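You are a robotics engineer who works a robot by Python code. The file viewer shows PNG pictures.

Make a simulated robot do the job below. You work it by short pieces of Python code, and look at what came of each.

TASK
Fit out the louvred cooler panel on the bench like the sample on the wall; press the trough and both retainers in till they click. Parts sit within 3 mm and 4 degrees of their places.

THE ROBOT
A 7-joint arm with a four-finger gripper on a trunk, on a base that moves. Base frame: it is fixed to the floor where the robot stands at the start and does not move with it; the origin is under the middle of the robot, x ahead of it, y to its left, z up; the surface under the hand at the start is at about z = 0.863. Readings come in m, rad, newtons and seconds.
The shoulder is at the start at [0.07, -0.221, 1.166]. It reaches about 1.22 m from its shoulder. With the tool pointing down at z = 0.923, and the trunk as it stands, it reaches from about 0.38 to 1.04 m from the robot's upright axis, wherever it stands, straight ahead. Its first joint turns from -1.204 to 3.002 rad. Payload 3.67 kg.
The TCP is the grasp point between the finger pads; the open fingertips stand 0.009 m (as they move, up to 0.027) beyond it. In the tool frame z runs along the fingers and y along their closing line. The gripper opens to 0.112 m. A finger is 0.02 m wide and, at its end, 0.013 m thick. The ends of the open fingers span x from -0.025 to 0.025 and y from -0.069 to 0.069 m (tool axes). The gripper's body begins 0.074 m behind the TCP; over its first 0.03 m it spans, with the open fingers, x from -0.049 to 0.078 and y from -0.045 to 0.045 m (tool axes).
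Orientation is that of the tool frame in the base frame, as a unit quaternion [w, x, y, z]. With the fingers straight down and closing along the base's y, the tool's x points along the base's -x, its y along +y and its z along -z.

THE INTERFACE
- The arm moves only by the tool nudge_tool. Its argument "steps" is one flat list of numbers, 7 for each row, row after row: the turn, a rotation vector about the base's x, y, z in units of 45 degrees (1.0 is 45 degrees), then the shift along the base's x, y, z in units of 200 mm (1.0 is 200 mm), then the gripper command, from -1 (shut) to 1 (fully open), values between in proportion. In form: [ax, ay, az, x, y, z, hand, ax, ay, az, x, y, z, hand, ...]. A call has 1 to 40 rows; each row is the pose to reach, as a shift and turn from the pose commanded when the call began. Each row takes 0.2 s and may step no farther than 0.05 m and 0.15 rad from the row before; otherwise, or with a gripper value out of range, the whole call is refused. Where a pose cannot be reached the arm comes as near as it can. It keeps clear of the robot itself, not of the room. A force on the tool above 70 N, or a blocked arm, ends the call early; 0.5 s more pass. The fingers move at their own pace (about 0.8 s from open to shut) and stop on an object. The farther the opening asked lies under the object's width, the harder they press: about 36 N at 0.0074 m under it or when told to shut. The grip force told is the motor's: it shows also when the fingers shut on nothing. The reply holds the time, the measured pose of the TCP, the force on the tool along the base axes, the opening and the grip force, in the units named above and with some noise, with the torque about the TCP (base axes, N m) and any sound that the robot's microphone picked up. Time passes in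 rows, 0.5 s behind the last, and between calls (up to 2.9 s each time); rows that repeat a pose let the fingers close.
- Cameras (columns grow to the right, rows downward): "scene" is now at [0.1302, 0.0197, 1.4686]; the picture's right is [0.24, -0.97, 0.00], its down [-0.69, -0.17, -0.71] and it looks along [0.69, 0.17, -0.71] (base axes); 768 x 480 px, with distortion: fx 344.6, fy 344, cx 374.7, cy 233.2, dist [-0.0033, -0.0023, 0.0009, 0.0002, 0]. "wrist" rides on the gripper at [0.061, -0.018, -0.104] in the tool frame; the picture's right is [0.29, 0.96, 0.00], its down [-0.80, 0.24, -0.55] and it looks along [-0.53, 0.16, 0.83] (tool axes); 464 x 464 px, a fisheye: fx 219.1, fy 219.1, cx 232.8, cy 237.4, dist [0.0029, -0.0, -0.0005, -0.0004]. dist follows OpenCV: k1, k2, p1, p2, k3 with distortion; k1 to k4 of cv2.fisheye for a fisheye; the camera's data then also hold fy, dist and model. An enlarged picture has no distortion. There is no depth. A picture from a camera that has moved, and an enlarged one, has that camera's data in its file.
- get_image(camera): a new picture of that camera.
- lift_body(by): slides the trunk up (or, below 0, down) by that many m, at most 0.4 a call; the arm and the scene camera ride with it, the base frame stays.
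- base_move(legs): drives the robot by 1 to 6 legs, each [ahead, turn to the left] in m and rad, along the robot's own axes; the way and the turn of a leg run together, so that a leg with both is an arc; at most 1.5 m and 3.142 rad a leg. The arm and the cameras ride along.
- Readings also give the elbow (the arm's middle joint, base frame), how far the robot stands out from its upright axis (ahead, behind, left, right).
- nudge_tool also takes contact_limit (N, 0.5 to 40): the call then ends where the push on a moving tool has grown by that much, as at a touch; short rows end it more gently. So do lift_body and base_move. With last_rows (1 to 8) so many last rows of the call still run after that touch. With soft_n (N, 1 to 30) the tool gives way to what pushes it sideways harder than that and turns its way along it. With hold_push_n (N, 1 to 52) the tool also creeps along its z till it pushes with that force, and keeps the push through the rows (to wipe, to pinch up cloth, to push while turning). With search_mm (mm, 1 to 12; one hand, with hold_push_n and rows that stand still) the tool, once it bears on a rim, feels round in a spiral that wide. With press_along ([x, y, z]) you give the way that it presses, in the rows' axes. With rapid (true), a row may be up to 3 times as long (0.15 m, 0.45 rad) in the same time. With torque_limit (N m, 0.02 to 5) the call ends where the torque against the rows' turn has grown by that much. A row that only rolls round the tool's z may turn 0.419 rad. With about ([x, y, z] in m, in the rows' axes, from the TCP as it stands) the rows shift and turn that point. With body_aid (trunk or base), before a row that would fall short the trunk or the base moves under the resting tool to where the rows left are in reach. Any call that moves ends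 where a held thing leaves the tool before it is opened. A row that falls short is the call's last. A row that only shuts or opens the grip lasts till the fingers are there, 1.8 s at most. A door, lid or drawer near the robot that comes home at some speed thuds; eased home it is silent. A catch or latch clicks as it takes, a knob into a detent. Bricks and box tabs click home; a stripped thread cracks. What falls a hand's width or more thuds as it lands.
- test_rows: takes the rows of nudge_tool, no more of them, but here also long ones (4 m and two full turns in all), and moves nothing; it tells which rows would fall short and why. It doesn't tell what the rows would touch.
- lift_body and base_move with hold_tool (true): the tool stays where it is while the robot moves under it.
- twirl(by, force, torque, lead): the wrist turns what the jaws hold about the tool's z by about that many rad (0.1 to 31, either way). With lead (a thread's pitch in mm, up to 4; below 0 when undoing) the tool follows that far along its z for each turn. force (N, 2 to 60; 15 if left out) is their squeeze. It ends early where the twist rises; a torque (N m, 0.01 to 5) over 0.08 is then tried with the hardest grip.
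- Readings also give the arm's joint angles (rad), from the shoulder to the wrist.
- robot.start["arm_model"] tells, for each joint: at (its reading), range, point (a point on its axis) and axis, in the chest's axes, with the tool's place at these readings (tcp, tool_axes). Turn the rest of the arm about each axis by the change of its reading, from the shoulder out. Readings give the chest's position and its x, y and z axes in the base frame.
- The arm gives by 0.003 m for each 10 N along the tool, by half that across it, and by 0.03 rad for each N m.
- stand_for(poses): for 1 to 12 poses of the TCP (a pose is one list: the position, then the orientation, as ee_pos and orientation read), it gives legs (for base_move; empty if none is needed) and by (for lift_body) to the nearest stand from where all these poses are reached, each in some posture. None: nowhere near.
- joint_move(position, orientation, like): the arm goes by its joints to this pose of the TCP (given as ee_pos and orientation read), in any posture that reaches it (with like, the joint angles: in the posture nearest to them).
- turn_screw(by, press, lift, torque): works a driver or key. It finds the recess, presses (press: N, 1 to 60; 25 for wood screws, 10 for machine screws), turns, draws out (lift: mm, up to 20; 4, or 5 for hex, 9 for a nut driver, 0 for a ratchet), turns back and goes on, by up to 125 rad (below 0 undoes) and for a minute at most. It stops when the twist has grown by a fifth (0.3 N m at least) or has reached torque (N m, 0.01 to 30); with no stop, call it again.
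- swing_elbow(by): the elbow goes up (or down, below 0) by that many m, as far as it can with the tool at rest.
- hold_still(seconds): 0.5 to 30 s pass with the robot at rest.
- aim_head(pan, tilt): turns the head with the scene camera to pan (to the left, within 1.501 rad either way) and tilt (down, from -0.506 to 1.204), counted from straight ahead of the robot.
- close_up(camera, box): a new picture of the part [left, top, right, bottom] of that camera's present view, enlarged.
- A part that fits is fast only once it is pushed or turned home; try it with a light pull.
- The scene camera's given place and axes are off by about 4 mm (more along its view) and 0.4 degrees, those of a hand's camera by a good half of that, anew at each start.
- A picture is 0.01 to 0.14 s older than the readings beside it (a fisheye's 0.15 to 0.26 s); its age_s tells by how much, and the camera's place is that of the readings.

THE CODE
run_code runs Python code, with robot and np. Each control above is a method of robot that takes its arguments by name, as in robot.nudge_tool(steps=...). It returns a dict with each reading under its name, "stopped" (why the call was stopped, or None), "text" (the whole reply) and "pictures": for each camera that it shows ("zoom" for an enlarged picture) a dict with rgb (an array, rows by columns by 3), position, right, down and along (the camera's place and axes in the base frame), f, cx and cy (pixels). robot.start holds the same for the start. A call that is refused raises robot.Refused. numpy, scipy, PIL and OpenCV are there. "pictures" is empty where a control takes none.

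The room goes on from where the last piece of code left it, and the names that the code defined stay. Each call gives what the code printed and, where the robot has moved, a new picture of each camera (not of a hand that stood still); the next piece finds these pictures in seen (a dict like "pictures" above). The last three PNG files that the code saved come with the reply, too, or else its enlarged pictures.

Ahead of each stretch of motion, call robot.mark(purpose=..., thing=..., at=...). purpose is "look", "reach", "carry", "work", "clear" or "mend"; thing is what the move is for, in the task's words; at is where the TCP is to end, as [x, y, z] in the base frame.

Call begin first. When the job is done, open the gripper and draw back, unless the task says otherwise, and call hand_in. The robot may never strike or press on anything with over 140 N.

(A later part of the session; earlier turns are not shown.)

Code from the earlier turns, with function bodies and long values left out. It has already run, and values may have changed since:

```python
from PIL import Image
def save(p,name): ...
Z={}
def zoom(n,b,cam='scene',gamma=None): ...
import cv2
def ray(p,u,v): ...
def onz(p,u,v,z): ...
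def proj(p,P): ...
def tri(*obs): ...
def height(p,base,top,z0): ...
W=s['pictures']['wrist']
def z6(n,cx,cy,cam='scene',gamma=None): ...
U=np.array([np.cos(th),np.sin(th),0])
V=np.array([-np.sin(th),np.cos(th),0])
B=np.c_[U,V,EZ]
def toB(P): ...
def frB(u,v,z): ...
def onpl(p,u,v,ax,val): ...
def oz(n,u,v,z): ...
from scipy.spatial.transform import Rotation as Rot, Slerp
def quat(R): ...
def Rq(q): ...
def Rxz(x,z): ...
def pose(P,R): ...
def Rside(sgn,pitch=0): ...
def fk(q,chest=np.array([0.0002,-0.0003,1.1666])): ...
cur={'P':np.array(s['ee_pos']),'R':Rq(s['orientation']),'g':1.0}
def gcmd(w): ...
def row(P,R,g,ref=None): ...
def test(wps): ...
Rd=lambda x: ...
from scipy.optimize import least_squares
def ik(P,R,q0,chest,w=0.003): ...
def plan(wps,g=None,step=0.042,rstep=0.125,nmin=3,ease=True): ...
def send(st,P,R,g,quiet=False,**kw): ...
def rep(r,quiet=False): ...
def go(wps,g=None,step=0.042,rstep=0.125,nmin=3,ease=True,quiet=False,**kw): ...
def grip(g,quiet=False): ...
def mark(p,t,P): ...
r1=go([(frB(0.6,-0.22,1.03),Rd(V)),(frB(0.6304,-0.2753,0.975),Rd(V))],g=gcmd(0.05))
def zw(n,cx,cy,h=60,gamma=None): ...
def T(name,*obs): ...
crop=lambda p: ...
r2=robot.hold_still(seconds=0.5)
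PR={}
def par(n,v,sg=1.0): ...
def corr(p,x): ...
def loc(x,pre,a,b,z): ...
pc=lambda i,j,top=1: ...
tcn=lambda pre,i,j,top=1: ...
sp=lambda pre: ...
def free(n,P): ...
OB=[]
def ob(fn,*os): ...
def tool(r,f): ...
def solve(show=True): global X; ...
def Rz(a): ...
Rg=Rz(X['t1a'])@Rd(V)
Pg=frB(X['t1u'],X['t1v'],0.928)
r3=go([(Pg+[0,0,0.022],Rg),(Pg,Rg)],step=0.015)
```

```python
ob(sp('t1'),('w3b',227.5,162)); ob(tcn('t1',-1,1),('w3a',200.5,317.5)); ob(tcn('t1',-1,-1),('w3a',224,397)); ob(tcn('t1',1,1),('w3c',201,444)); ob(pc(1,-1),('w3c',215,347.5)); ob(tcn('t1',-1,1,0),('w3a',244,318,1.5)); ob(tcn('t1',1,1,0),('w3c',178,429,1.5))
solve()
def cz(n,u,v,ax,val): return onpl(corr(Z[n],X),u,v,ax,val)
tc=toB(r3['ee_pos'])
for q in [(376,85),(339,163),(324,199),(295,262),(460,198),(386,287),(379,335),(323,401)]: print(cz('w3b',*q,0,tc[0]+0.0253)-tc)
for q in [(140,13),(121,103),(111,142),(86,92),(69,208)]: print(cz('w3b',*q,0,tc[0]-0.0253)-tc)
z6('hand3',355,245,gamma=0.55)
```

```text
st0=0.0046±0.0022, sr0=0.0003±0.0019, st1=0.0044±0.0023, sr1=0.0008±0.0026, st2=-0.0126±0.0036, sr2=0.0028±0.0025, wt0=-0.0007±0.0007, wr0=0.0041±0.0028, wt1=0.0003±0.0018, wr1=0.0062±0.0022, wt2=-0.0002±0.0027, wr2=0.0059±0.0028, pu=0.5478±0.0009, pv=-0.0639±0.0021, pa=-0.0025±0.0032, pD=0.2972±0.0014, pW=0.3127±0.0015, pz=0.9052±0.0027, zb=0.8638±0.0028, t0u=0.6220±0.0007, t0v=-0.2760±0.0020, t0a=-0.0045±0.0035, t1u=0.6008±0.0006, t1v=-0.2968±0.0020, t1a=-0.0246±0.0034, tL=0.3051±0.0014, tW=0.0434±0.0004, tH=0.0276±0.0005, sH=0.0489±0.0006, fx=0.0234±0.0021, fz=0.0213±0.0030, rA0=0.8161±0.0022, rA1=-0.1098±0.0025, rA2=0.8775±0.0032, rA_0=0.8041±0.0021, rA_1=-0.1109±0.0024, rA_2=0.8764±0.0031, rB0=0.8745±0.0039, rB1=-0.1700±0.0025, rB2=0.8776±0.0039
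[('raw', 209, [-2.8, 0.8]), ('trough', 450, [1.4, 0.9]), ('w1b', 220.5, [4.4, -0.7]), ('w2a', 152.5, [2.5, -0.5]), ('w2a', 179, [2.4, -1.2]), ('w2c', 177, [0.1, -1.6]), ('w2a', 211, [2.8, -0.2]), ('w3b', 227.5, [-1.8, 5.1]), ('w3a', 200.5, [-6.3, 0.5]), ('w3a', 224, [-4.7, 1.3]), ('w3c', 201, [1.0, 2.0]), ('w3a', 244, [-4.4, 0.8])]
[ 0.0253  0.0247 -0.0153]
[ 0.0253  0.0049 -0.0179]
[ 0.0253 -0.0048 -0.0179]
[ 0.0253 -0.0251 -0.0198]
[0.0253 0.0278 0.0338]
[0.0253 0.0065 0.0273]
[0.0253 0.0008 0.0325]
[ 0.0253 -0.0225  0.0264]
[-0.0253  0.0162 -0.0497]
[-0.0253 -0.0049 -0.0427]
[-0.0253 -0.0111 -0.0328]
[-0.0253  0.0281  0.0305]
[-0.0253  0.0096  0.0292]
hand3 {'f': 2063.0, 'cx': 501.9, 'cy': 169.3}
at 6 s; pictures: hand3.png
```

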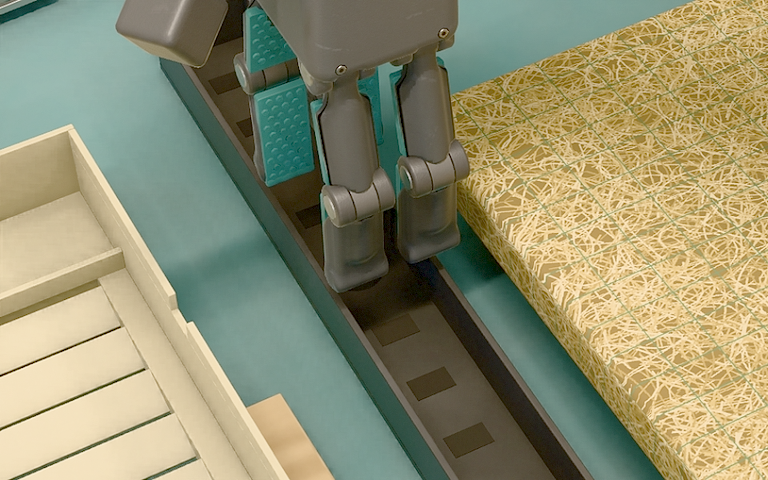

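```python
r4=grip(-1)
zw('w4b',232,220,75,0.6); z6('hand4',355,245,gamma=0.55)
```

```text
time_s: 6.6
ee_pos: [0.6381, 0.1996, 0.9271]
orientation: [0.002, 0.403, 0.915, 0.003]
force: [-0.7, 0.7, 0.9]
mean force: [0.11, -0.16, 0.11]
torque: [0.0, -0.01, -0.02]
gripper_width: 0.0179
grasp_force: 35.3
joint angles: [1.805, 0.145, 1.278, 1.726, 1.765, 1.281, -0.792]
elbow: [0.5801, -0.2602, 1.2772]
joints allow a turn about the tool's z of: [4.363, -2.094]
trunk travel left (down, up): [-0.614, 0.226]
robot x, y, heading: [0.0027, 0.0018, 0.004]
stands out: [0.69, 0.28, 0.3, 0.334]
chest position: [0.0002, -0.0005, 1.1666]
chest axes: [[1.0, 0.0, -0.0002], [0.0, 1.0, 0.0001], [0.0002, -0.0001, 1.0]]
head pan, tilt: [0.241, 0.787]
  >> stopped None uvz [ 0.5999 -0.2952  0.9271] cmd [ 0.5992 -0.2964  0.928 ] F [-0.   1.   0.9] T [-0.01 -0.01 -0.02] rot err deg [-0.08 -0.41  0.16] w 0.0179 elbow [ 0.241 -0.588  1.277]
w4b {'f': 610.0, 'cx': 234.5, 'cy': 289.1}
hand4 {'f': 2063.0, 'cx': 501.9, 'cy': 169.3}
at 7 s; pictures: scene, wrist, w4b.png, hand4.png
```

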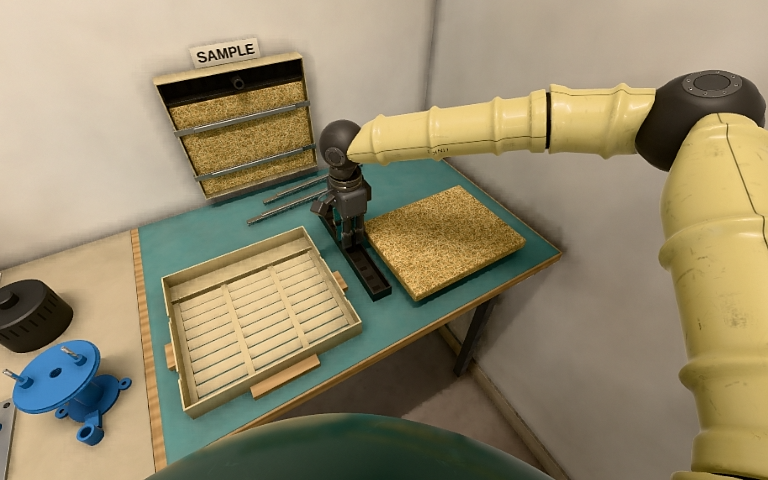

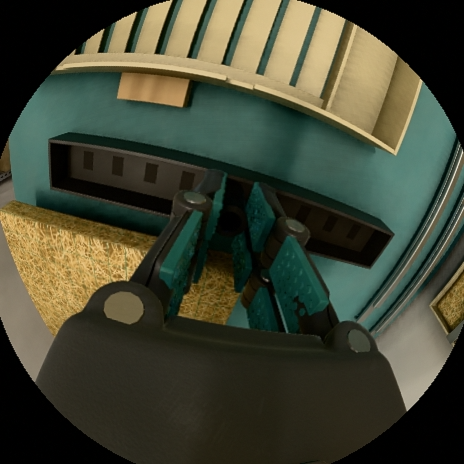

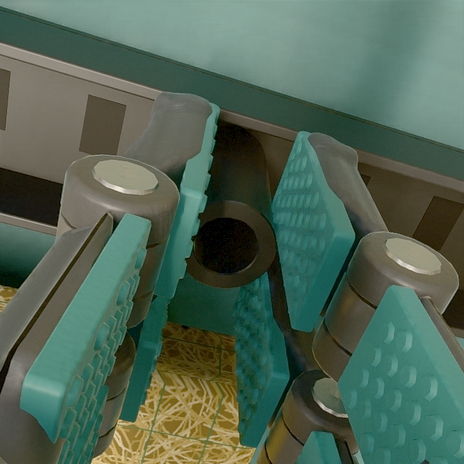

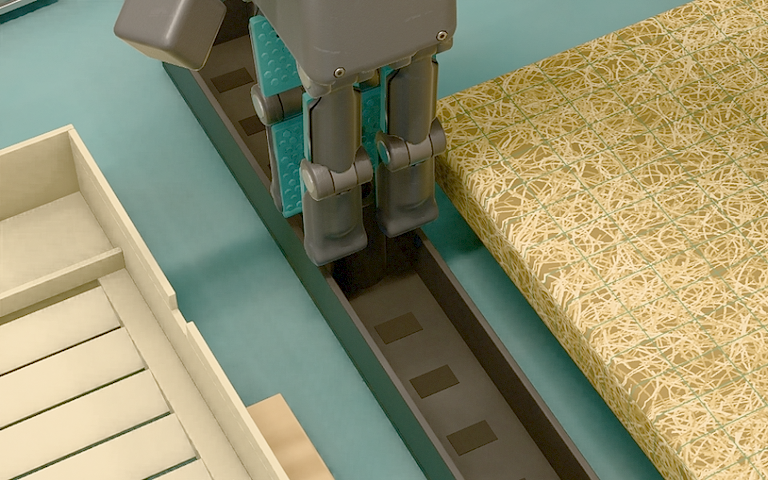

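```python
def go(wps,g=None,step=0.042,rstep=0.125,nmin=3,ease=True,quiet=False,settle=0,**kw):
    st,g=plan(wps,g,step,rstep,nmin,ease)
    st=st+st[-7:]*settle
    return send(st,wps[-1][0],wps[-1][1],g,quiet,**kw)
Rp=Rd(-U)
mark('carry','trough',frB(0.670,-0.064,0.934))
r5=go([(Pg+[0,0,0.04],Rg),(Pg+frB(0.003,0.02,0.075),Rg),(frB(0.665,-0.08,1.0),Rp),(frB(0.670,-0.064,0.977),Rp)],step=0.035,settle=1)
zw('w5a',70,170,50,0.6);zw('w5c',385,245,50,0.6);zoom('s5',[150,205,325,315],gamma=0.7)
```

```text
time_s: 11.0
ee_pos: [0.5314, 0.4167, 0.9757]
orientation: [-0.002, -0.373, 0.928, 0.0]
force: [-0.8, 0.1, -1.4]
torque: [0.01, 0.0, 0.0]
gripper_width: 0.0179
grasp_force: 35.2
joint angles: [1.752, -0.243, 1.47, 1.482, 1.763, 1.443, -2.203]
elbow: [0.5587, -0.0614, 1.2491]
joints allow a turn about the tool's z of: [4.363, -0.698]
trunk travel left (down, up): [-0.614, 0.226]
robot x, y, heading: [0.0027, 0.0018, 0.004]
stands out: [0.638, 0.28, 0.466, 0.303]
chest position: [0.0002, -0.0001, 1.1664]
chest axes: [[1.0, 0.0001, -0.0002], [-0.0001, 1.0, -0.0002], [0.0002, 0.0002, 1.0]]
head pan, tilt: [0.241, 0.787]
  >> stopped None uvz [ 0.6722 -0.0643  0.9757] cmd [ 0.67  -0.064  0.977] F [-0.5  0.6 -1.4] T [ 0.01 -0.01  0.  ] rot err deg [0.09 0.21 0.23] w 0.0179 elbow [ 0.363 -0.43   1.249]
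w5a {'f': 391.5, 'cx': 685.4, 'cy': 438.0}
w5c {'f': 537.2, 'cx': -270.5, 'cy': 202.9}
s5 {'f': 1498.1, 'cx': 981.6, 'cy': 123.7}
at 11 s; pictures: scene, wrist, w5a.png, w5c.png, s5.png
```

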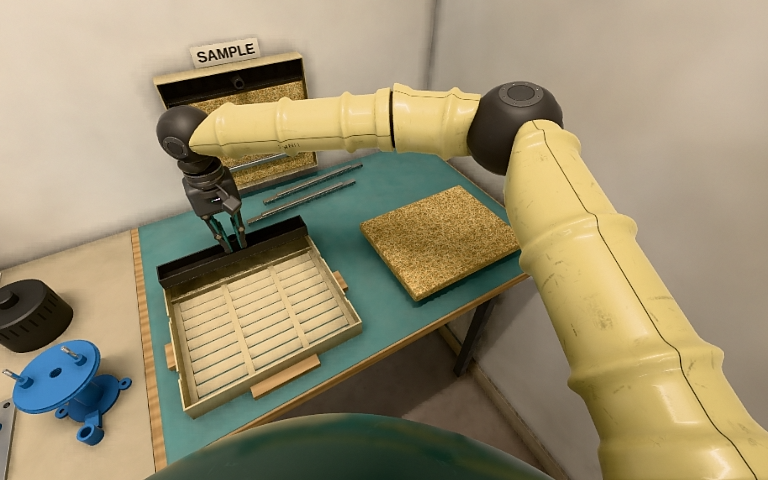

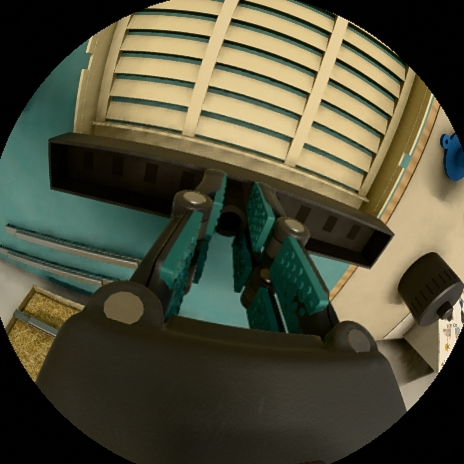

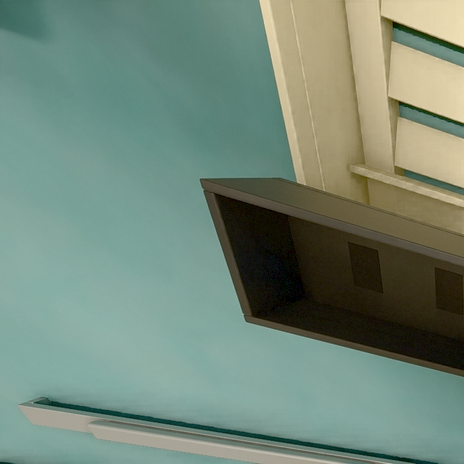

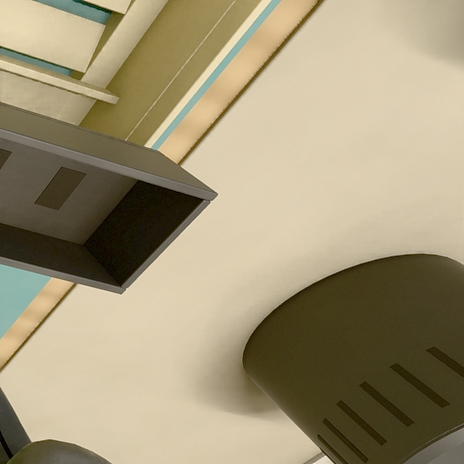

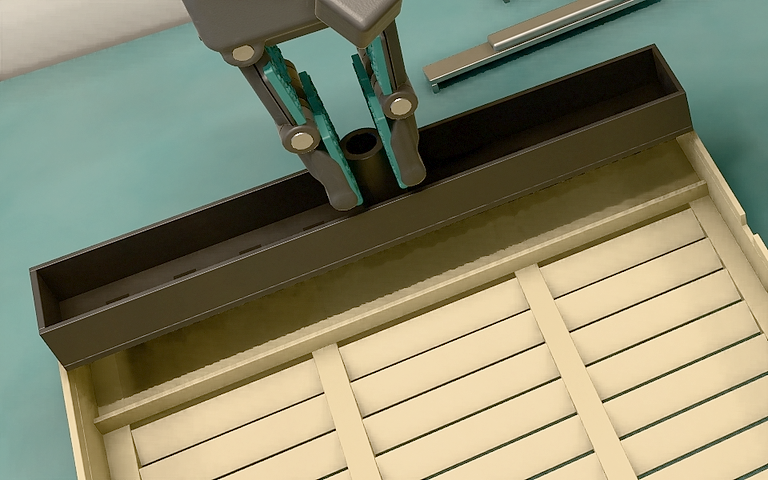

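```python
z6('s5L',185,300,gamma=0.6); z6('s5R',305,250,gamma=0.6)
zw('w5a2',80,150,42,0.6);zw('w5c2',370,225,45,0.6)
def crops(items,name='crops.png',h=20,k=7,gamma=0.6,cols=4):
    tiles=[]
    for n,u,v in items:
        im=(255*(np.asarray(Z[n]['rgb'])/255.)**gamma).astype(np.uint8)
        M=np.array([[k,0,-k*u+h*k],[0,k,-k*v+h*k]],float)
        t=cv2.warpAffine(im,M,(2*h*k,2*h*k),flags=cv2.INTER_CUBIC)
        c=h*k
        for a in (-15,-10,-5,5,10,15):
            cv2.circle(t,(c+a*k,c),1,(0,0,255),-1);cv2.circle(t,(c,c+a*k),1,(0,0,255),-1)
        cv2.circle(t,(c,c),2,(255,0,0),-1)
        cv2.putText(t,f'{n} {u:.1f},{v:.1f}',(3,14),0,0.45,(255,0,255),1);t[-1]=255;t[:,-1]=255;tiles.append(t)
    while len(tiles)%cols: tiles.append(tiles[0]*0)
    Image.fromarray(np.vstack([np.hstack(tiles[i:i+cols]) for i in range(0,len(tiles),cols)])).save(name)
def conv(a,b,u,v):
    o,d=ray(Z[a],u,v); return (b,*proj(Z[b],o+d)[0])
it=[conv('s5','s5L',29,269),conv('s5','s5L',39,334),conv('s5','s5L',65,370),conv('s5','s5L',94,423),conv('s5','s5R',655,43),conv('s5','s5R',686,92),conv('s5','s5R',694,130),conv('s5','s5R',707,183),
conv('w5a','w5a2',199.5,179),conv('w5a','w5a2',245,321),conv('w5a','w5a2',279,178),conv('w5a','w5a2',349,164),conv('w5c','w5c2',218,195),conv('w5c','w5c2',121,294),conv('w5c','w5c2',158,151),conv('w5c','w5c2',120,98)]
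crops(it)
```

```text
s5L {'f': 2055.1, 'cx': 1517.8, 'cy': -159.4}
s5R {'f': 2063.0, 'cx': 801.7, 'cy': 139.6}
w5a2 {'f': 492.2, 'cx': 740.5, 'cy': 534.6}
w5c2 {'f': 678.9, 'cx': -304.2, 'cy': 285.6}
at 11 s; pictures: w5a2.png, w5c2.png, crops.png
```

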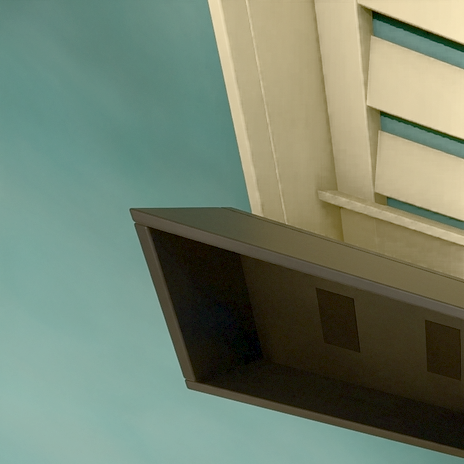

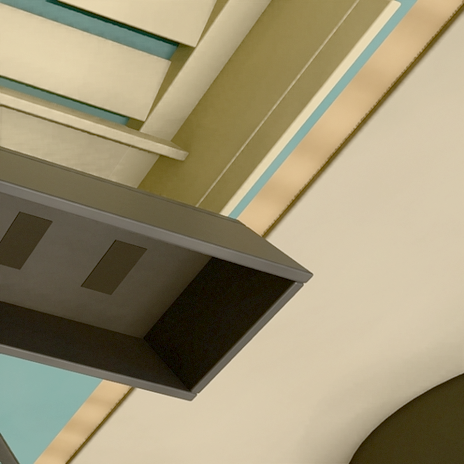

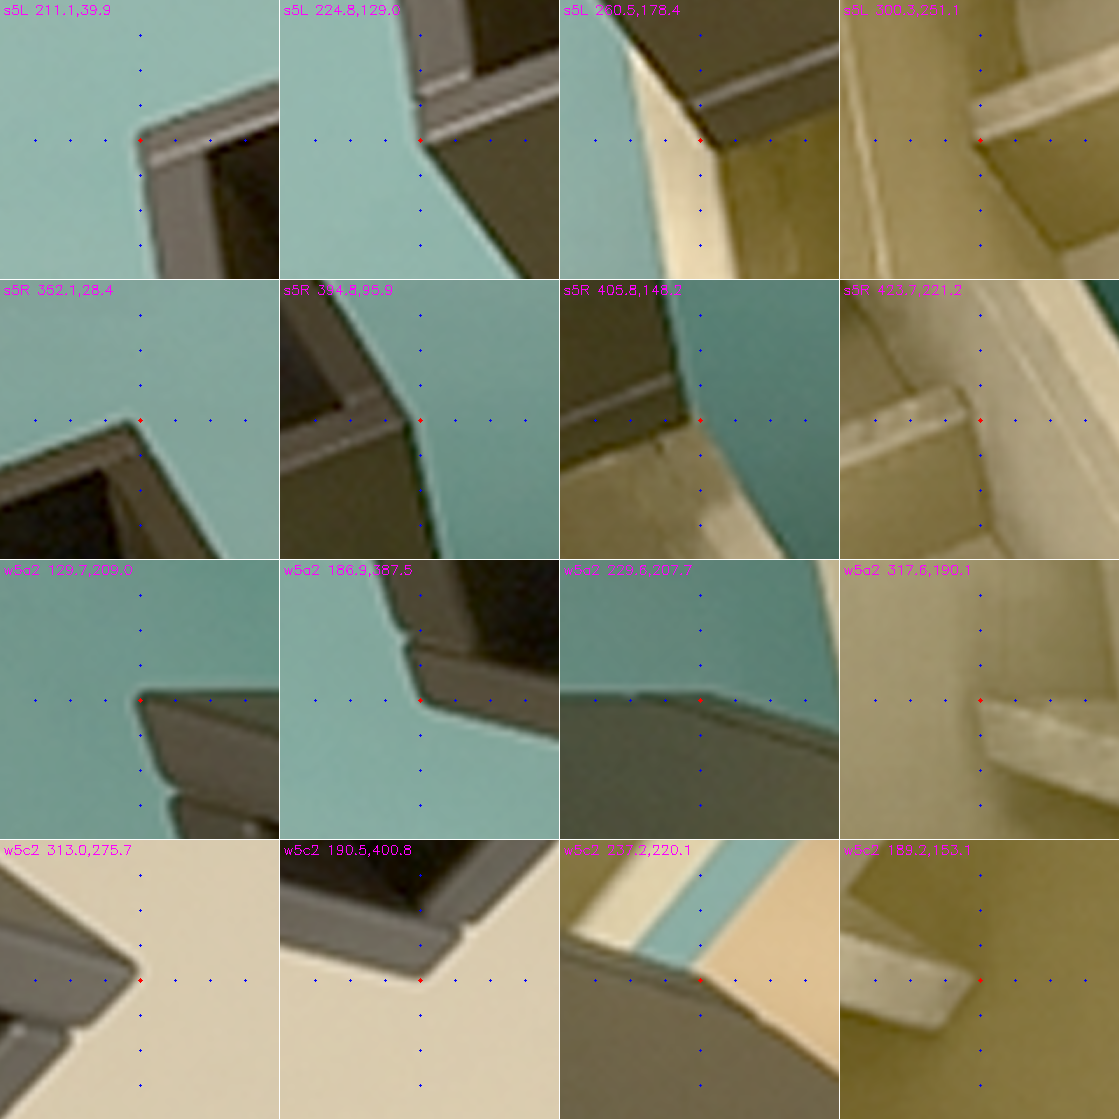

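```python
def vkey(p): return 'v%d'%(abs(hash(tuple(np.round(np.r_[p['position'],p['along']],5))))%100000)
def corr(p,x):
    c='s' if p['position'][2]>1.38 else 'w'
    Rc=np.c_[p['right'],p['down'],p['along']];k=vkey(p)
    R2=Rc@Rot.from_rotvec([x[f'{c}r{i}']+x.get(f'{k}r{i}',0) for i in range(3)]).as_matrix()
    q=dict(p);q['position']=p['position']+Rc@np.array([x[f'{c}t{i}']+x.get(f'{k}t{i}',0) for i in range(3)]);q['right'],q['down'],q['along']=R2.T
    return q
def solve(show=True,skip=('rA','rB','t0','v')):
    global X,COV,NAMES
    for o in OB:
        k=vkey(o[1]); sc=o[1]['position'][2]>1.38
        for i in range(3):
            if f'{k}r{i}' not in PR: par(f'{k}r{i}',0,0.0002 if sc else 0.002);par(f'{k}t{i}',0,0.0001 if sc else 0.0006)
    names=list(PR);x0=np.array([PR[n][0] for n in names],float);sg=np.array([PR[n][1] for n in names])
    def f(v):
        x=dict(zip(names,v));res=[];cache={}
        for fn,p,u,w,sig,_ in OB:
            if id(p) not in cache: cache[id(p)]=corr(p,x)
            q=proj(cache[id(p)],fn(x))
            if len(q)==2:
                d=q[1]-q[0];d/=np.linalg.norm(d);e=np.array([u,w])-q[0];res+=[(d[0]*e[1]-d[1]*e[0])/sig,0]
            else: res+=list((q[0]-[u,w])/sig)
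        return np.r_[res,(v-x0)/sg]
    xs=np.array([X.get(n,PR[n][0]) for n in names],float)
    r=least_squares(f,xs,x_scale=0.001,loss='soft_l1',f_scale=2,max_nfev=25);COV=np.linalg.inv(r.jac.T@r.jac);sd=np.sqrt(np.diag(COV));NAMES=names
    X=dict(zip(names,r.x))
    if show:
        print(', '.join(f'{n}={v:.4f}±{e:.4f}' for n,v,e in zip(names,r.x,sd) if not n.startswith(skip)))
        print([(o[5],o[2],(r.fun[2*i:2*i+2]*o[4]).round(1).tolist()) for i,o in enumerate(OB) if np.abs(r.fun[2*i:2*i+2]).max()>1.3])
for n,v in dict(hu=0.672,hv=-0.064,hz=0.913,h0=0,h1=0,h2=0,dn=0.1,dH=0.016).items(): par(n,v)
par('wt_',0.0025,0.0003);par('dt',0.002,0.001)
def held(i,j,top): return lambda x:B@(np.array([x['hu'],x['hv'],x['hz']])+Rot.from_rotvec([x['h0'],x['h1'],x['h2']]).apply([i*x['tW']/2,j*x['tL']/2,top*x['tH']]))
def dv(j,far=0): return lambda x:loc(x,'p',x['dn']+far*x['dt'],j*(x['pW']/2-x['wt_']),x['zb']+x['dH'])
def pin(i,j): return lambda x:loc(x,'p',i*(x['pD']/2-x['wt_']),j*(x['pW']/2-x['wt_']),x['pz'])
ob(held(1,1,1),('s5L',210.3,38.7));ob(held(-1,1,1),('s5L',224.8,130),('w5c2',313.2,274.4));ob(held(-1,1,0),('s5L',263,180),('w5c2',238,219.3))
ob(held(1,-1,1),('s5R',350.8,28.2),('w5a2',187,388.3));ob(held(-1,-1,1),('s5R',393.5,95.7),('w5a2',128.8,208));ob(held(-1,-1,0),('s5R',404.5,148.3),('w5a2',231,206.7));ob(held(1,1,1),('w5c2',190.8,400.9))
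ob(dv(1),('s5L',299.8,251.6),('w5c2',188.3,152.6));ob(dv(1,1),('s5L',299,246.3),('w5c2',183,160.3));ob(dv(-1),('s5R',421.7,220),('w5a2',317.4,190.1));ob(dv(-1,1),('s5R',419.8,216),('w5a2',318.8,198.5))
ob(pin(1,1),('cFL',251,109));ob(pin(1,-1),('cFR',369,101))
solve()
def bay():
    x=X; far=x['pD']/2-x['wt_']; near=x['dn']+x['dt']
    print('bay width',far-near,'len',x['pW']-2*x['wt_'],'centre',toB(loc(x,'p',(far+near)/2,0,0)),'trough',x['tW'],x['tL'])
bay()
```

```text
st0=0.0030±0.0018, sr0=-0.0014±0.0016, st1=0.0028±0.0022, sr1=-0.0010±0.0021, st2=-0.0107±0.0039, sr2=0.0019±0.0019, wt0=0.0007±0.0006, wr0=0.0008±0.0024, wt1=-0.0018±0.0016, wr1=0.0005±0.0019, wt2=-0.0028±0.0024, wr2=0.0022±0.0022, pu=0.5469±0.0007, pv=-0.0622±0.0009, pa=-0.0008±0.0025, pD=0.2950±0.0018, pW=0.3107±0.0018, pz=0.9081±0.0030, zb=0.8667±0.0031, t1u=0.5998±0.0006, t1v=-0.2936±0.0012, t1a=-0.0231±0.0028, tL=0.3026±0.0018, tW=0.0433±0.0003, tH=0.0274±0.0003, sH=0.0490±0.0005, fx=0.0267±0.0011, fz=0.0200±0.0031, hu=0.6709±0.0010, hv=-0.0632±0.0010, hz=0.9176±0.0031, h0=-0.0105±0.0018, h1=0.0070±0.0051, h2=-0.0062±0.0028, dn=0.0966±0.0009, dH=0.0172±0.0006, wt_=0.0028±0.0002, dt=0.0024±0.0003
[('raw', 272, [2.0, 0.7]), ('w5c2', 190.8, [0.5, -1.5]), ('w5c2', 188.3, [-0.1, 1.8]), ('cFR', 369, [-1.7, -0.3])]
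bay width 0.04562738105566436 len 0.3050235938352806 centre [ 0.6688 -0.0623  0.    ] trough 0.0433399636367376 0.30255581455144503
at 11 s; pictures: none, as the robot has not moved
```

```python
def rotB(a,b,c): return Rot.from_rotvec(frB(a,b,c)).as_matrix()
R6=rotB(0.0105,-0.004,0.0054)@cur['R']; P6=cur['P']+frB(-0.0023,0.0003,-0.004)
r6=go([(P6,R6),(P6+[0,0,-0.024],R6)],step=0.005,contact_limit=4,settle=1)
z6('s6L',185,300,gamma=0.6); z6('s6R',305,250,gamma=0.6)
```

```text
time_s: 12.9
ee_pos: [0.5282, 0.415, 0.9488]
orientation: [0.0, -0.372, 0.928, 0.006]
force: [0.0, 0.3, -1.7]
torque: [0.03, 0.0, 0.03]
gripper_width: 0.0179
grasp_force: 35.2
joint angles: [1.724, -0.239, 1.443, 1.496, 1.737, 1.41, -2.19]
elbow: [0.5616, -0.0621, 1.2364]
joints allow a turn about the tool's z of: [4.712, -0.698]
trunk travel left (down, up): [-0.614, 0.226]
robot x, y, heading: [0.0027, 0.0018, 0.004]
stands out: [0.64, 0.28, 0.463, 0.302]
chest position: [0.0004, -0.0002, 1.1664]
chest axes: [[1.0, 0.0, -0.0003], [0.0, 1.0, -0.0001], [0.0003, 0.0001, 1.0]]
head pan, tilt: [0.241, 0.787]
  >> stopped None uvz [ 0.6687 -0.0633  0.9488] cmd [ 0.6677 -0.0637  0.949 ] F [ 0.2  0.2 -1.7] T [ 0.02 -0.02  0.03] rot err deg [ 0.04 -0.02 -0.19] w 0.0179 elbow [ 0.364 -0.432  1.236]
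s6L {'f': 2055.1, 'cx': 1517.8, 'cy': -159.4}
s6R {'f': 2063.0, 'cx': 801.7, 'cy': 139.6}
at 13 s; pictures: scene, wrist, s6L.png, s6R.png
```

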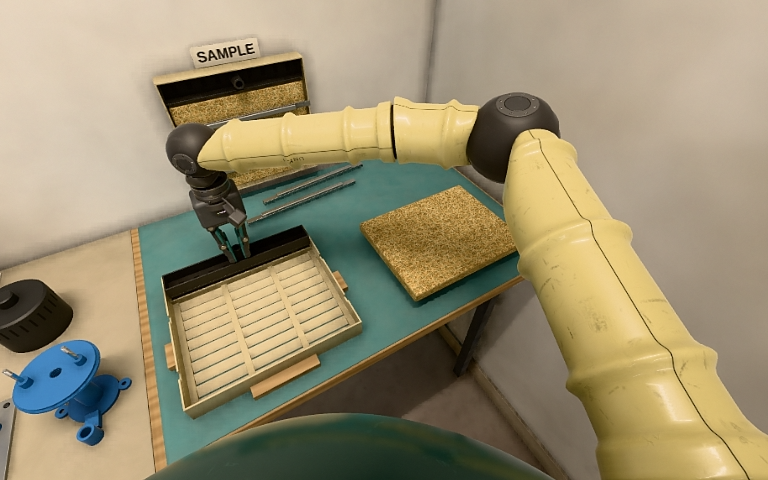

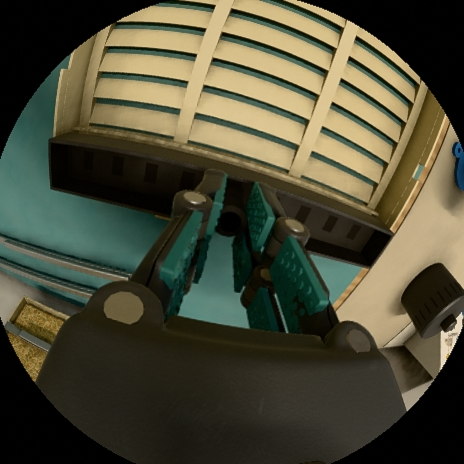

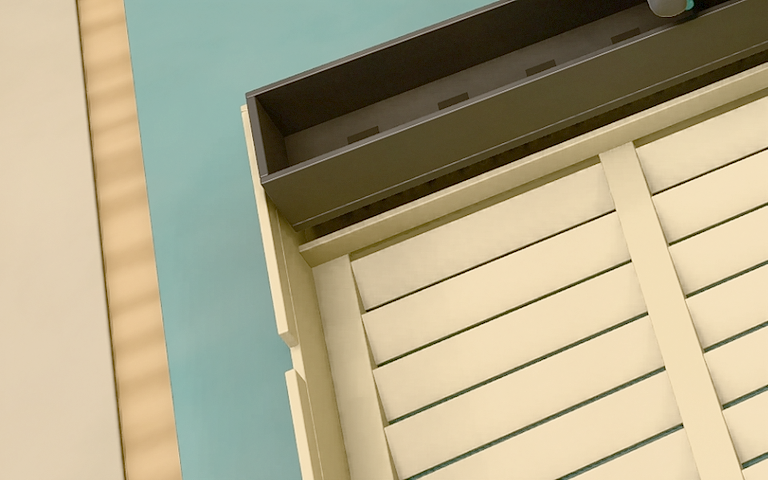

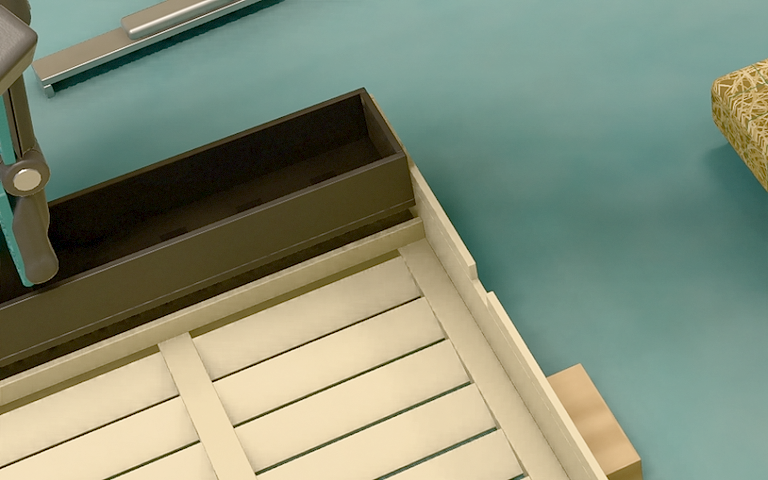

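```python
zb6=X['hz']-(0.9757-0.9488)
print(zb6,'div far u',toB(dv(1,1)(X)),toB(dv(-1,1)(X)),'far wall',toB(pin(1,1)(X)),toB(pin(1,-1)(X)))
print('bottom near',cz('s6L',295,232,2,zb6),cz('s6R',416,205,2,zb6))
print('top near',cz('s6L',261,184,2,zb6+X['tH']),cz('s6R',406,155,2,zb6+X['tH']))
print('top far',cz('s6L',245,93,2,zb6+X['tH']),cz('s6R',364,87,2,zb6+X['tH']))
crops([('s6L',295,232),('s6R',416,205),('s6L',245,93),('s6R',364,87)])
```

```text
0.8907170611091342 div far u [0.6461 0.0902 0.8839] [ 0.6458 -0.2148  0.8839] far wall [0.6917 0.0902 0.9081] [ 0.6914 -0.2148  0.9081]
bottom near [0.6464 0.0885 0.8907] [ 0.6455 -0.2141  0.8907]
top near [0.6463 0.0881 0.9181] [ 0.6458 -0.2141  0.9181]
top far [0.6896 0.0882 0.9181] [ 0.6887 -0.214   0.9181]
at 13 s; pictures: crops.png
```

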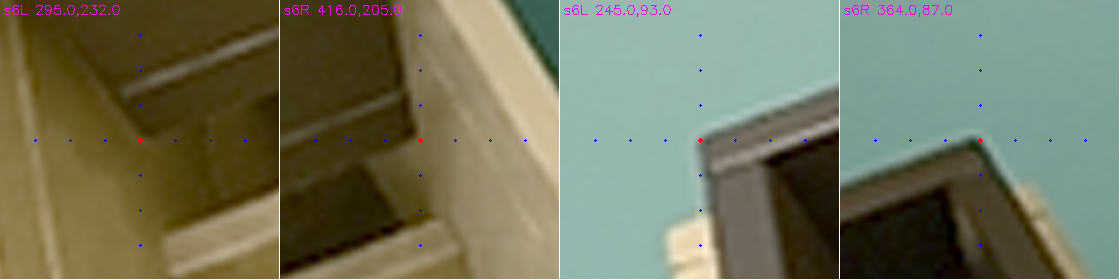

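```python
R7=rotB(0,0,0.0015)@cur['R']; P7=cur['P']+frB(0.0015,0.0005,-0.002)
r7=go([(P7,R7),(P7+[0,0,-0.019],R7)],step=0.003,contact_limit=5)
z6('s7L',185,300,gamma=0.6); z6('s7R',305,250,gamma=0.6); z6('s7M',240,255,gamma=0.6)
```

```text
time_s: 15.2
ee_pos: [0.528, 0.4149, 0.9351]
orientation: [0.002, -0.376, 0.927, 0.006]
force: [-2.2, -1.6, -1.6]
torque: [-0.09, -0.14, -0.11]
gripper_width: 0.0179
grasp_force: 36.0
joint angles: [1.71, -0.243, 1.428, 1.497, 1.721, 1.395, -2.196]
elbow: [0.5594, -0.0608, 1.2333]
joints allow a turn about the tool's z of: [4.712, -0.698]
trunk travel left (down, up): [-0.614, 0.226]
robot x, y, heading: [0.0027, 0.0018, 0.004]
stands out: [0.64, 0.28, 0.463, 0.303]
chest position: [0.0001, -0.0003, 1.1663]
chest axes: [[1.0, 0.0001, -0.0001], [-0.0001, 1.0, 0.0], [0.0001, 0.0, 1.0]]
head pan, tilt: [0.241, 0.787]
heard: snap
stopped in row 9: the force on the tool changed by as much as was asked; the commanded pose now lies on the row's line, as far along as the tool got
  >> stopped stopped in row 9: the force on the tool changed by as much as was asked; the commanded pose now lies on the row's line, as far along as the tool got uvz [ 0.6685 -0.0633  0.9351] cmd [ 0.6685 -0.0633  0.9351] F [-2.7  0.4 -1.6] T [-0.16 -0.04 -0.11] rot err deg [-0.05 -0.24  0.19] w 0.0179 elbow [ 0.363 -0.43   1.233]
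s7L {'f': 2055.1, 'cx': 1517.8, 'cy': -159.4}
s7R {'f': 2063.0, 'cx': 801.7, 'cy': 139.6}
s7M {'f': 2060.8, 'cx': 1190.8, 'cy': 109.7}
at 15 s; pictures: scene, wrist, s7L.png, s7R.png, s7M.png
```

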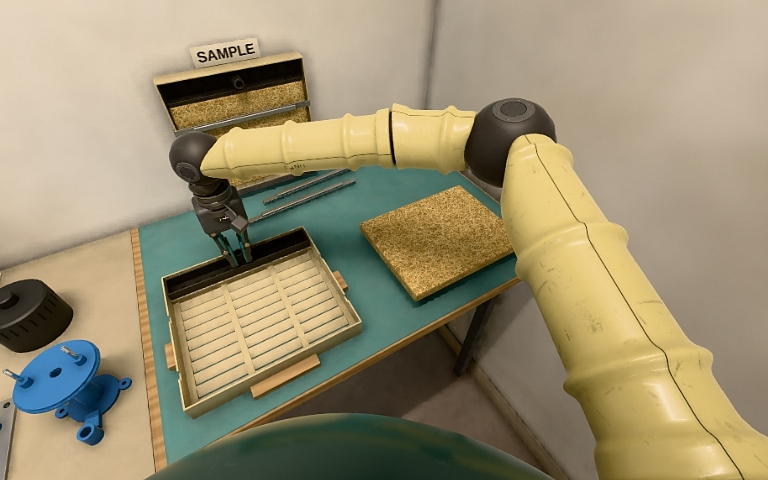

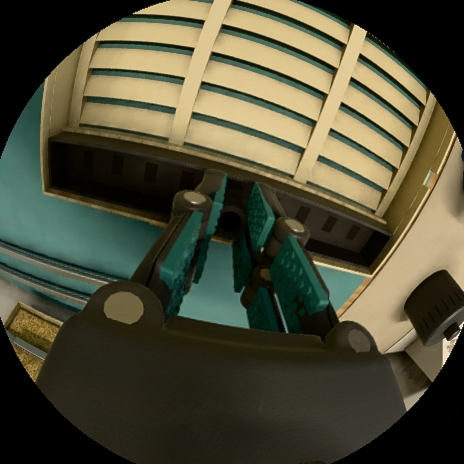

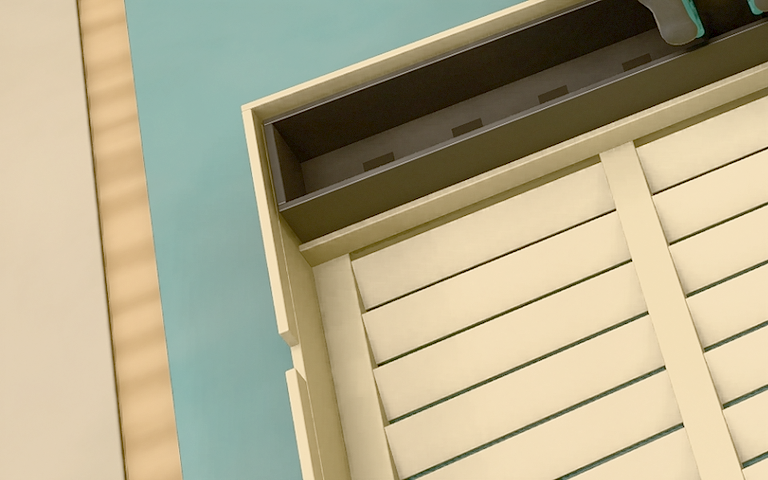

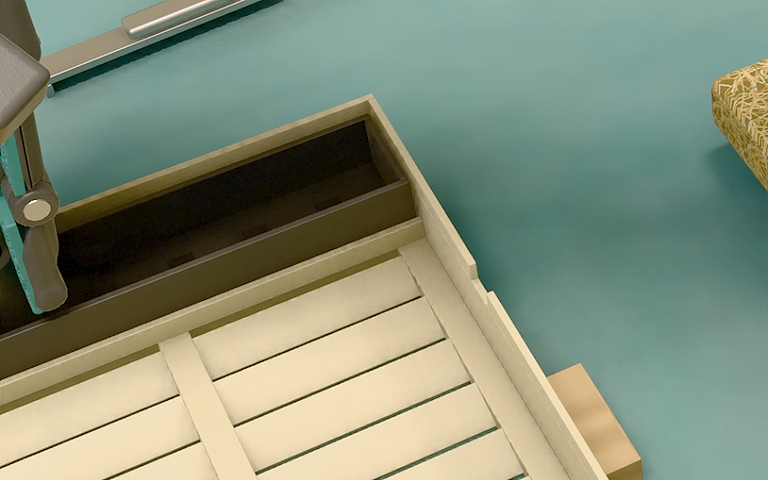

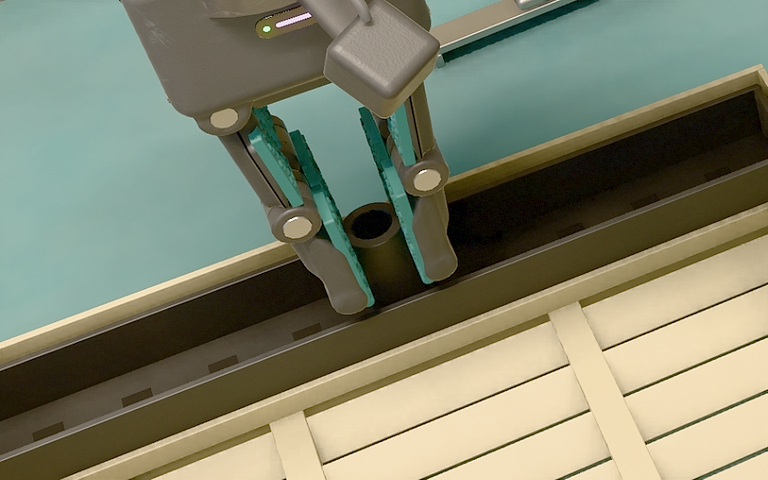

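```python
vL=X['pv']+X['tL']/2; vR=X['pv']-X['tL']/2
print('wall top',X['pz'])
print('far',cz('s7L',263,123,1,vL),cz('s7R',369,112,1,vR),'near',cz('s7L',279,213,1,vL),cz('s7R',409,181,1,vR))
print('bay floor',cz('cFL',294,166,0,0.6917),cz('cFR',379,161,0,0.6914),'div foot',cz('cFL',313,267,0,0.6437),cz('cFR',425,238,0,0.6434))
# sample pose by PnP
def pnp(n,obj,img):
    p=Z[n];K=np.array([[p['f'],0,p['cx']],[0,p['f'],p['cy']],[0,0,1]])
    ok,rv,tv=cv2.solvePnP(np.array(obj,float),np.array(img,float),K,None,flags=cv2.SOLVEPNP_IPPE);return K,cv2.Rodrigues(rv)[0],tv[:,0]
D,Wd=X['pD']/2,X['pW']/2
img=[(64,220),(654,110),conv('sR','sample2',551,452)[1:],conv('sL','sample2',391,479)[1:]]
K,Rs_,ts=pnp('sample2',[[D,Wd,0],[D,-Wd,0],[-D,-Wd,0],[-D,Wd,0]],img)
print(cv2.projectPoints(np.array([[D,Wd,0],[D,-Wd,0],[-D,-Wd,0],[-D,Wd,0]]),cv2.Rodrigues(Rs_)[0],ts,K,None)[0][:,0]-np.array(img))
def smp(n,u,v,ax,val):
    if n!='sample2': _,u,v=conv(n,'sample2',u,v)
    d=Rs_.T@np.linalg.inv(K)@[u,v,1];o=-Rs_.T@ts;return o+d*(val-o[ax])/d[ax]
print('sample trough near rim',smp('sample2',111,301,0,0.1002),smp('sample2',654,189,0,0.1002))
crops([('s7L',263,123),('s7R',369,112),('s7L',279,213),('s7R',409,181),('sample2',111,301),('sample2',654,189),('sample2',64,220),('sample2',654,110)])
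```

```text
wall top 0.9080656220920988
far [0.689  0.0891 0.9023] [ 0.6873 -0.2135  0.9057] near [0.6462 0.0891 0.9022] [ 0.6469 -0.2135  0.903 ]
bay floor [0.6917 0.0897 0.8747] [ 0.6914 -0.2144  0.8742] div foot [0.6437 0.0898 0.8741] [ 0.6434 -0.2145  0.8736]
[[-0.3614 -0.0365]
 [ 0.2597  0.0905]
 [-0.2312 -0.0179]
 [ 0.3051 -0.0321]]
sample trough near rim [ 0.1002  0.1512 -0.0117] [ 0.1002 -0.1521 -0.0108]
at 15 s; pictures: crops.png
```

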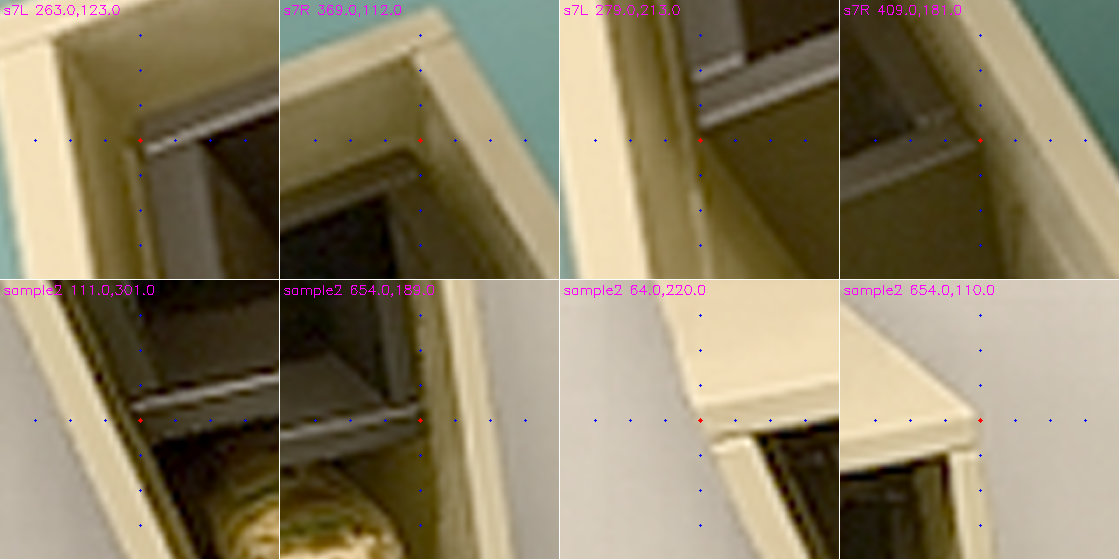

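```python
mark('work','trough',cur['P'])
P0=cur['P'].copy()
r8=go([(P0+[0,0,-0.005],cur['R'])],step=0.002,ease=False)
r9=go([(P0+[0,0,0.002],cur['R'])],step=0.002,ease=False,settle=2)
z6('s9L',185,300,gamma=0.6); z6('s9R',305,250,gamma=0.6)
crops([('s9L',263,123),('s9R',369,112),('s9L',279,213),('s9R',409,181),('s9L',241,106),('s9R',372,94.5),('cFL',241,106),('cFR',372,94.5)])
```

```text
time_s: 16.1
ee_pos: [0.528, 0.415, 0.9351]
orientation: [0.0, -0.376, 0.926, 0.005]
force: [-6.4, -8.7, 9.2]
torque: [-0.21, -0.06, -0.1]
gripper_width: 0.0179
grasp_force: 35.8
joint angles: [1.709, -0.246, 1.426, 1.491, 1.723, 1.396, -2.199]
elbow: [0.5632, -0.058, 1.226]
joints allow a turn about the tool's z of: [4.712, -0.698]
trunk travel left (down, up): [-0.614, 0.226]
robot x, y, heading: [0.0027, 0.0018, 0.004]
stands out: [0.639, 0.28, 0.464, 0.304]
chest position: [-0.0004, -0.001, 1.1649]
chest axes: [[1.0, -0.0001, 0.0007], [0.0001, 1.0, 0.001], [-0.0007, -0.001, 1.0]]
head pan, tilt: [0.241, 0.787]
  >> stopped None uvz [ 0.6686 -0.0632  0.9351] cmd [ 0.6685 -0.0633  0.9301] F [-10.6  -1.9   9.2] T [-0.19  0.1  -0.1 ] rot err deg [-0.07  0.01  0.24] w 0.0179 elbow [ 0.368 -0.43   1.226]
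time_s: 17.4
ee_pos: [0.5292, 0.4164, 0.9342]
orientation: [-0.002, -0.376, 0.927, 0.005]
force: [-4.3, -3.5, -6.4]
mean force: [-4.73, -3.33, -6.88]
torque: [-0.15, 0.03, -0.09]
gripper_width: 0.0179
grasp_force: 35.5
joint angles: [1.709, -0.244, 1.428, 1.491, 1.726, 1.398, -2.201]
elbow: [0.5632, -0.058, 1.226]
joints allow a turn about the tool's z of: [4.712, -0.698]
trunk travel left (down, up): [-0.614, 0.226]
robot x, y, heading: [0.0027, 0.0018, 0.004]
stands out: [0.64, 0.28, 0.464, 0.303]
chest position: [-0.0008, 0.0002, 1.1666]
chest axes: [[1.0, 0.0001, -0.0002], [-0.0001, 1.0, 0.0], [0.0002, 0.0, 1.0]]
head pan, tilt: [0.241, 0.787]
  >> stopped None uvz [ 0.6704 -0.063   0.9342] cmd [ 0.6685 -0.0633  0.9371] F [-5.5  0.4 -6.4] T [-0.09  0.13 -0.09] rot err deg [0.01 0.23 0.19] w 0.0179 elbow [ 0.368 -0.43   1.226]
s9L {'f': 2055.1, 'cx': 1517.8, 'cy': -159.4}
s9R {'f': 2063.0, 'cx': 801.7, 'cy': 139.6}
at 17 s; pictures: scene, wrist, s9L.png, s9R.png, crops.png
```

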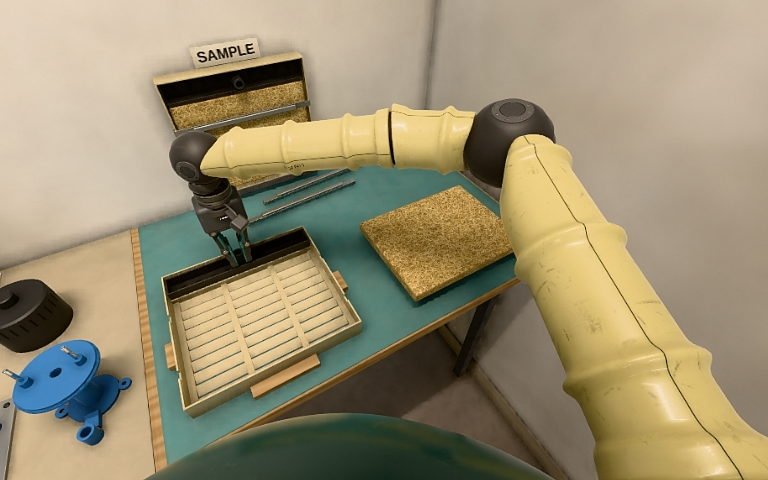

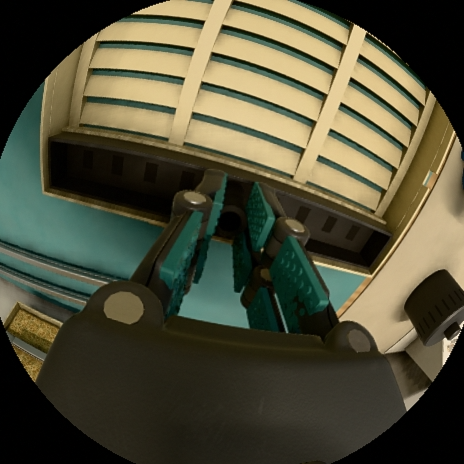

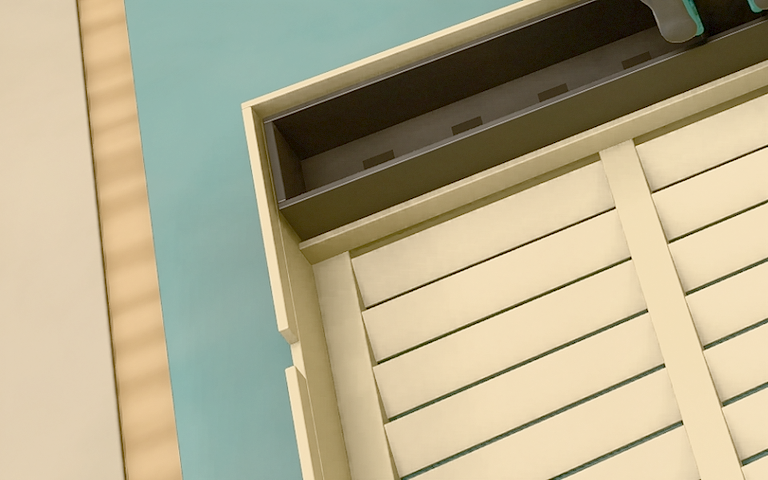

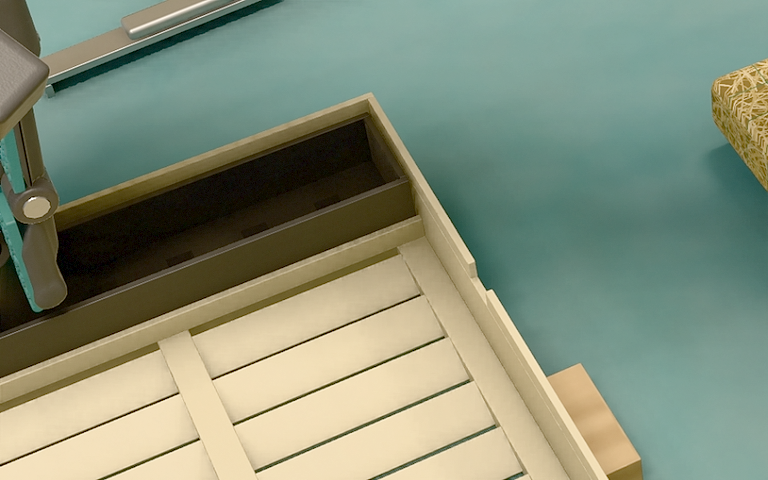

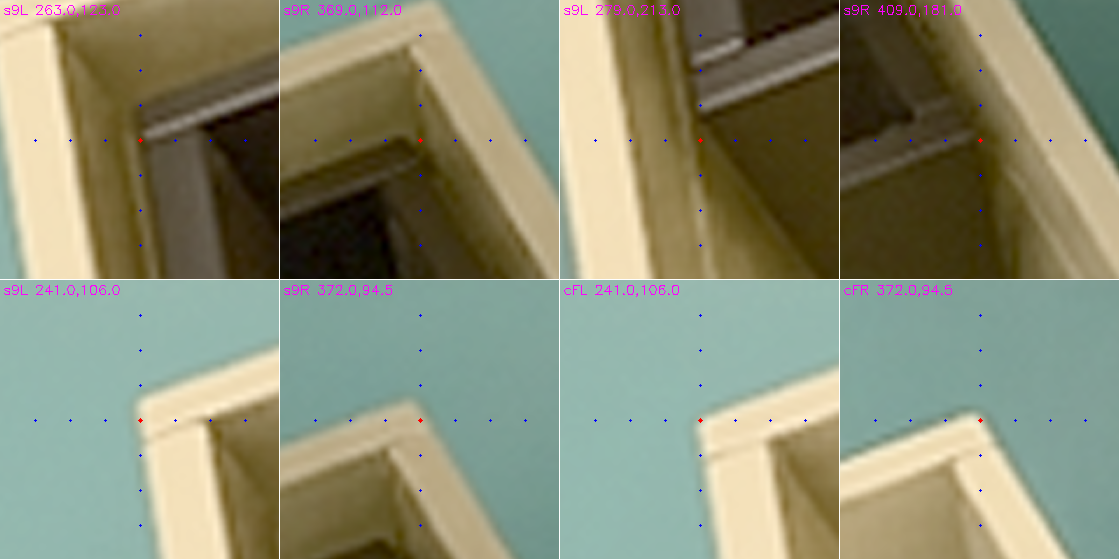

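```python
def rect(p,u0,u1,v0,v1,z,res=0.0005):
    us=np.arange(u1,u0,-res);vs=np.arange(v1,v0,-res)
    G=np.stack(np.meshgrid(us,vs,indexing='ij'),-1).reshape(-1,2)
    q=proj(p,np.c_[G,np.full(len(G),z)]@B.T).reshape(len(us),len(vs),2).astype(np.float32)
    return cv2.remap(np.asarray(p['rgb']),q[...,0],q[...,1],cv2.INTER_CUBIC)
def hp(im):
    g=im.astype(np.float32).mean(2);return cv2.GaussianBlur(g,(0,0),1.2)-cv2.GaussianBlur(g,(0,0),6)
for n,box in [('w2a',(0.43,0.50,-0.375,-0.345)),('w3b',(0.57,0.605,-0.385,-0.342))]:
    for z in (0.915,0.92,0.925,0.93):
        a=hp(rect(corr(Z['padL'],X),box[0]-0.015,box[1]+0.015,box[2]-0.015,box[3]+0.015,z));b=hp(rect(corr(Z[n],X),*box,z))
        m=cv2.matchTemplate(a,b,cv2.TM_CCOEFF_NORMED);i,j=np.unravel_index(m.argmax(),m.shape);print(n,z,m.max().round(2),(i-30)*0.5,(j-30)*0.5)
z6('pFL',385,235);z6('pFR',480,215);z6('pN',440,280)
im=rect(corr(Z['pad'],X),0.36,0.66,-0.66,-0.30,0.922)
Image.fromarray(im).save('padrect.png')
```

```text
w2a 0.915 0.76 -10.0 -2.5
w2a 0.92 0.91 -2.5 -0.5
w2a 0.925 0.85 5.5 1.5
w2a 0.93 0.61 13.5 4.0
w3b 0.915 0.69 -5.5 -4.0
w3b 0.92 0.88 -1.0 -1.5
w3b 0.925 0.91 3.0 2.0
w3b 0.93 0.54 7.5 6.0
pFL {'f': 2063.0, 'cx': 322.1, 'cy': 229.3}
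pFR {'f': 2060.8, 'cx': -246.4, 'cy': 349.4}
pN {'f': 2063.0, 'cx': -7.1, 'cy': -40.4}
at 17 s; pictures: pFR.png, pN.png, padrect.png
```

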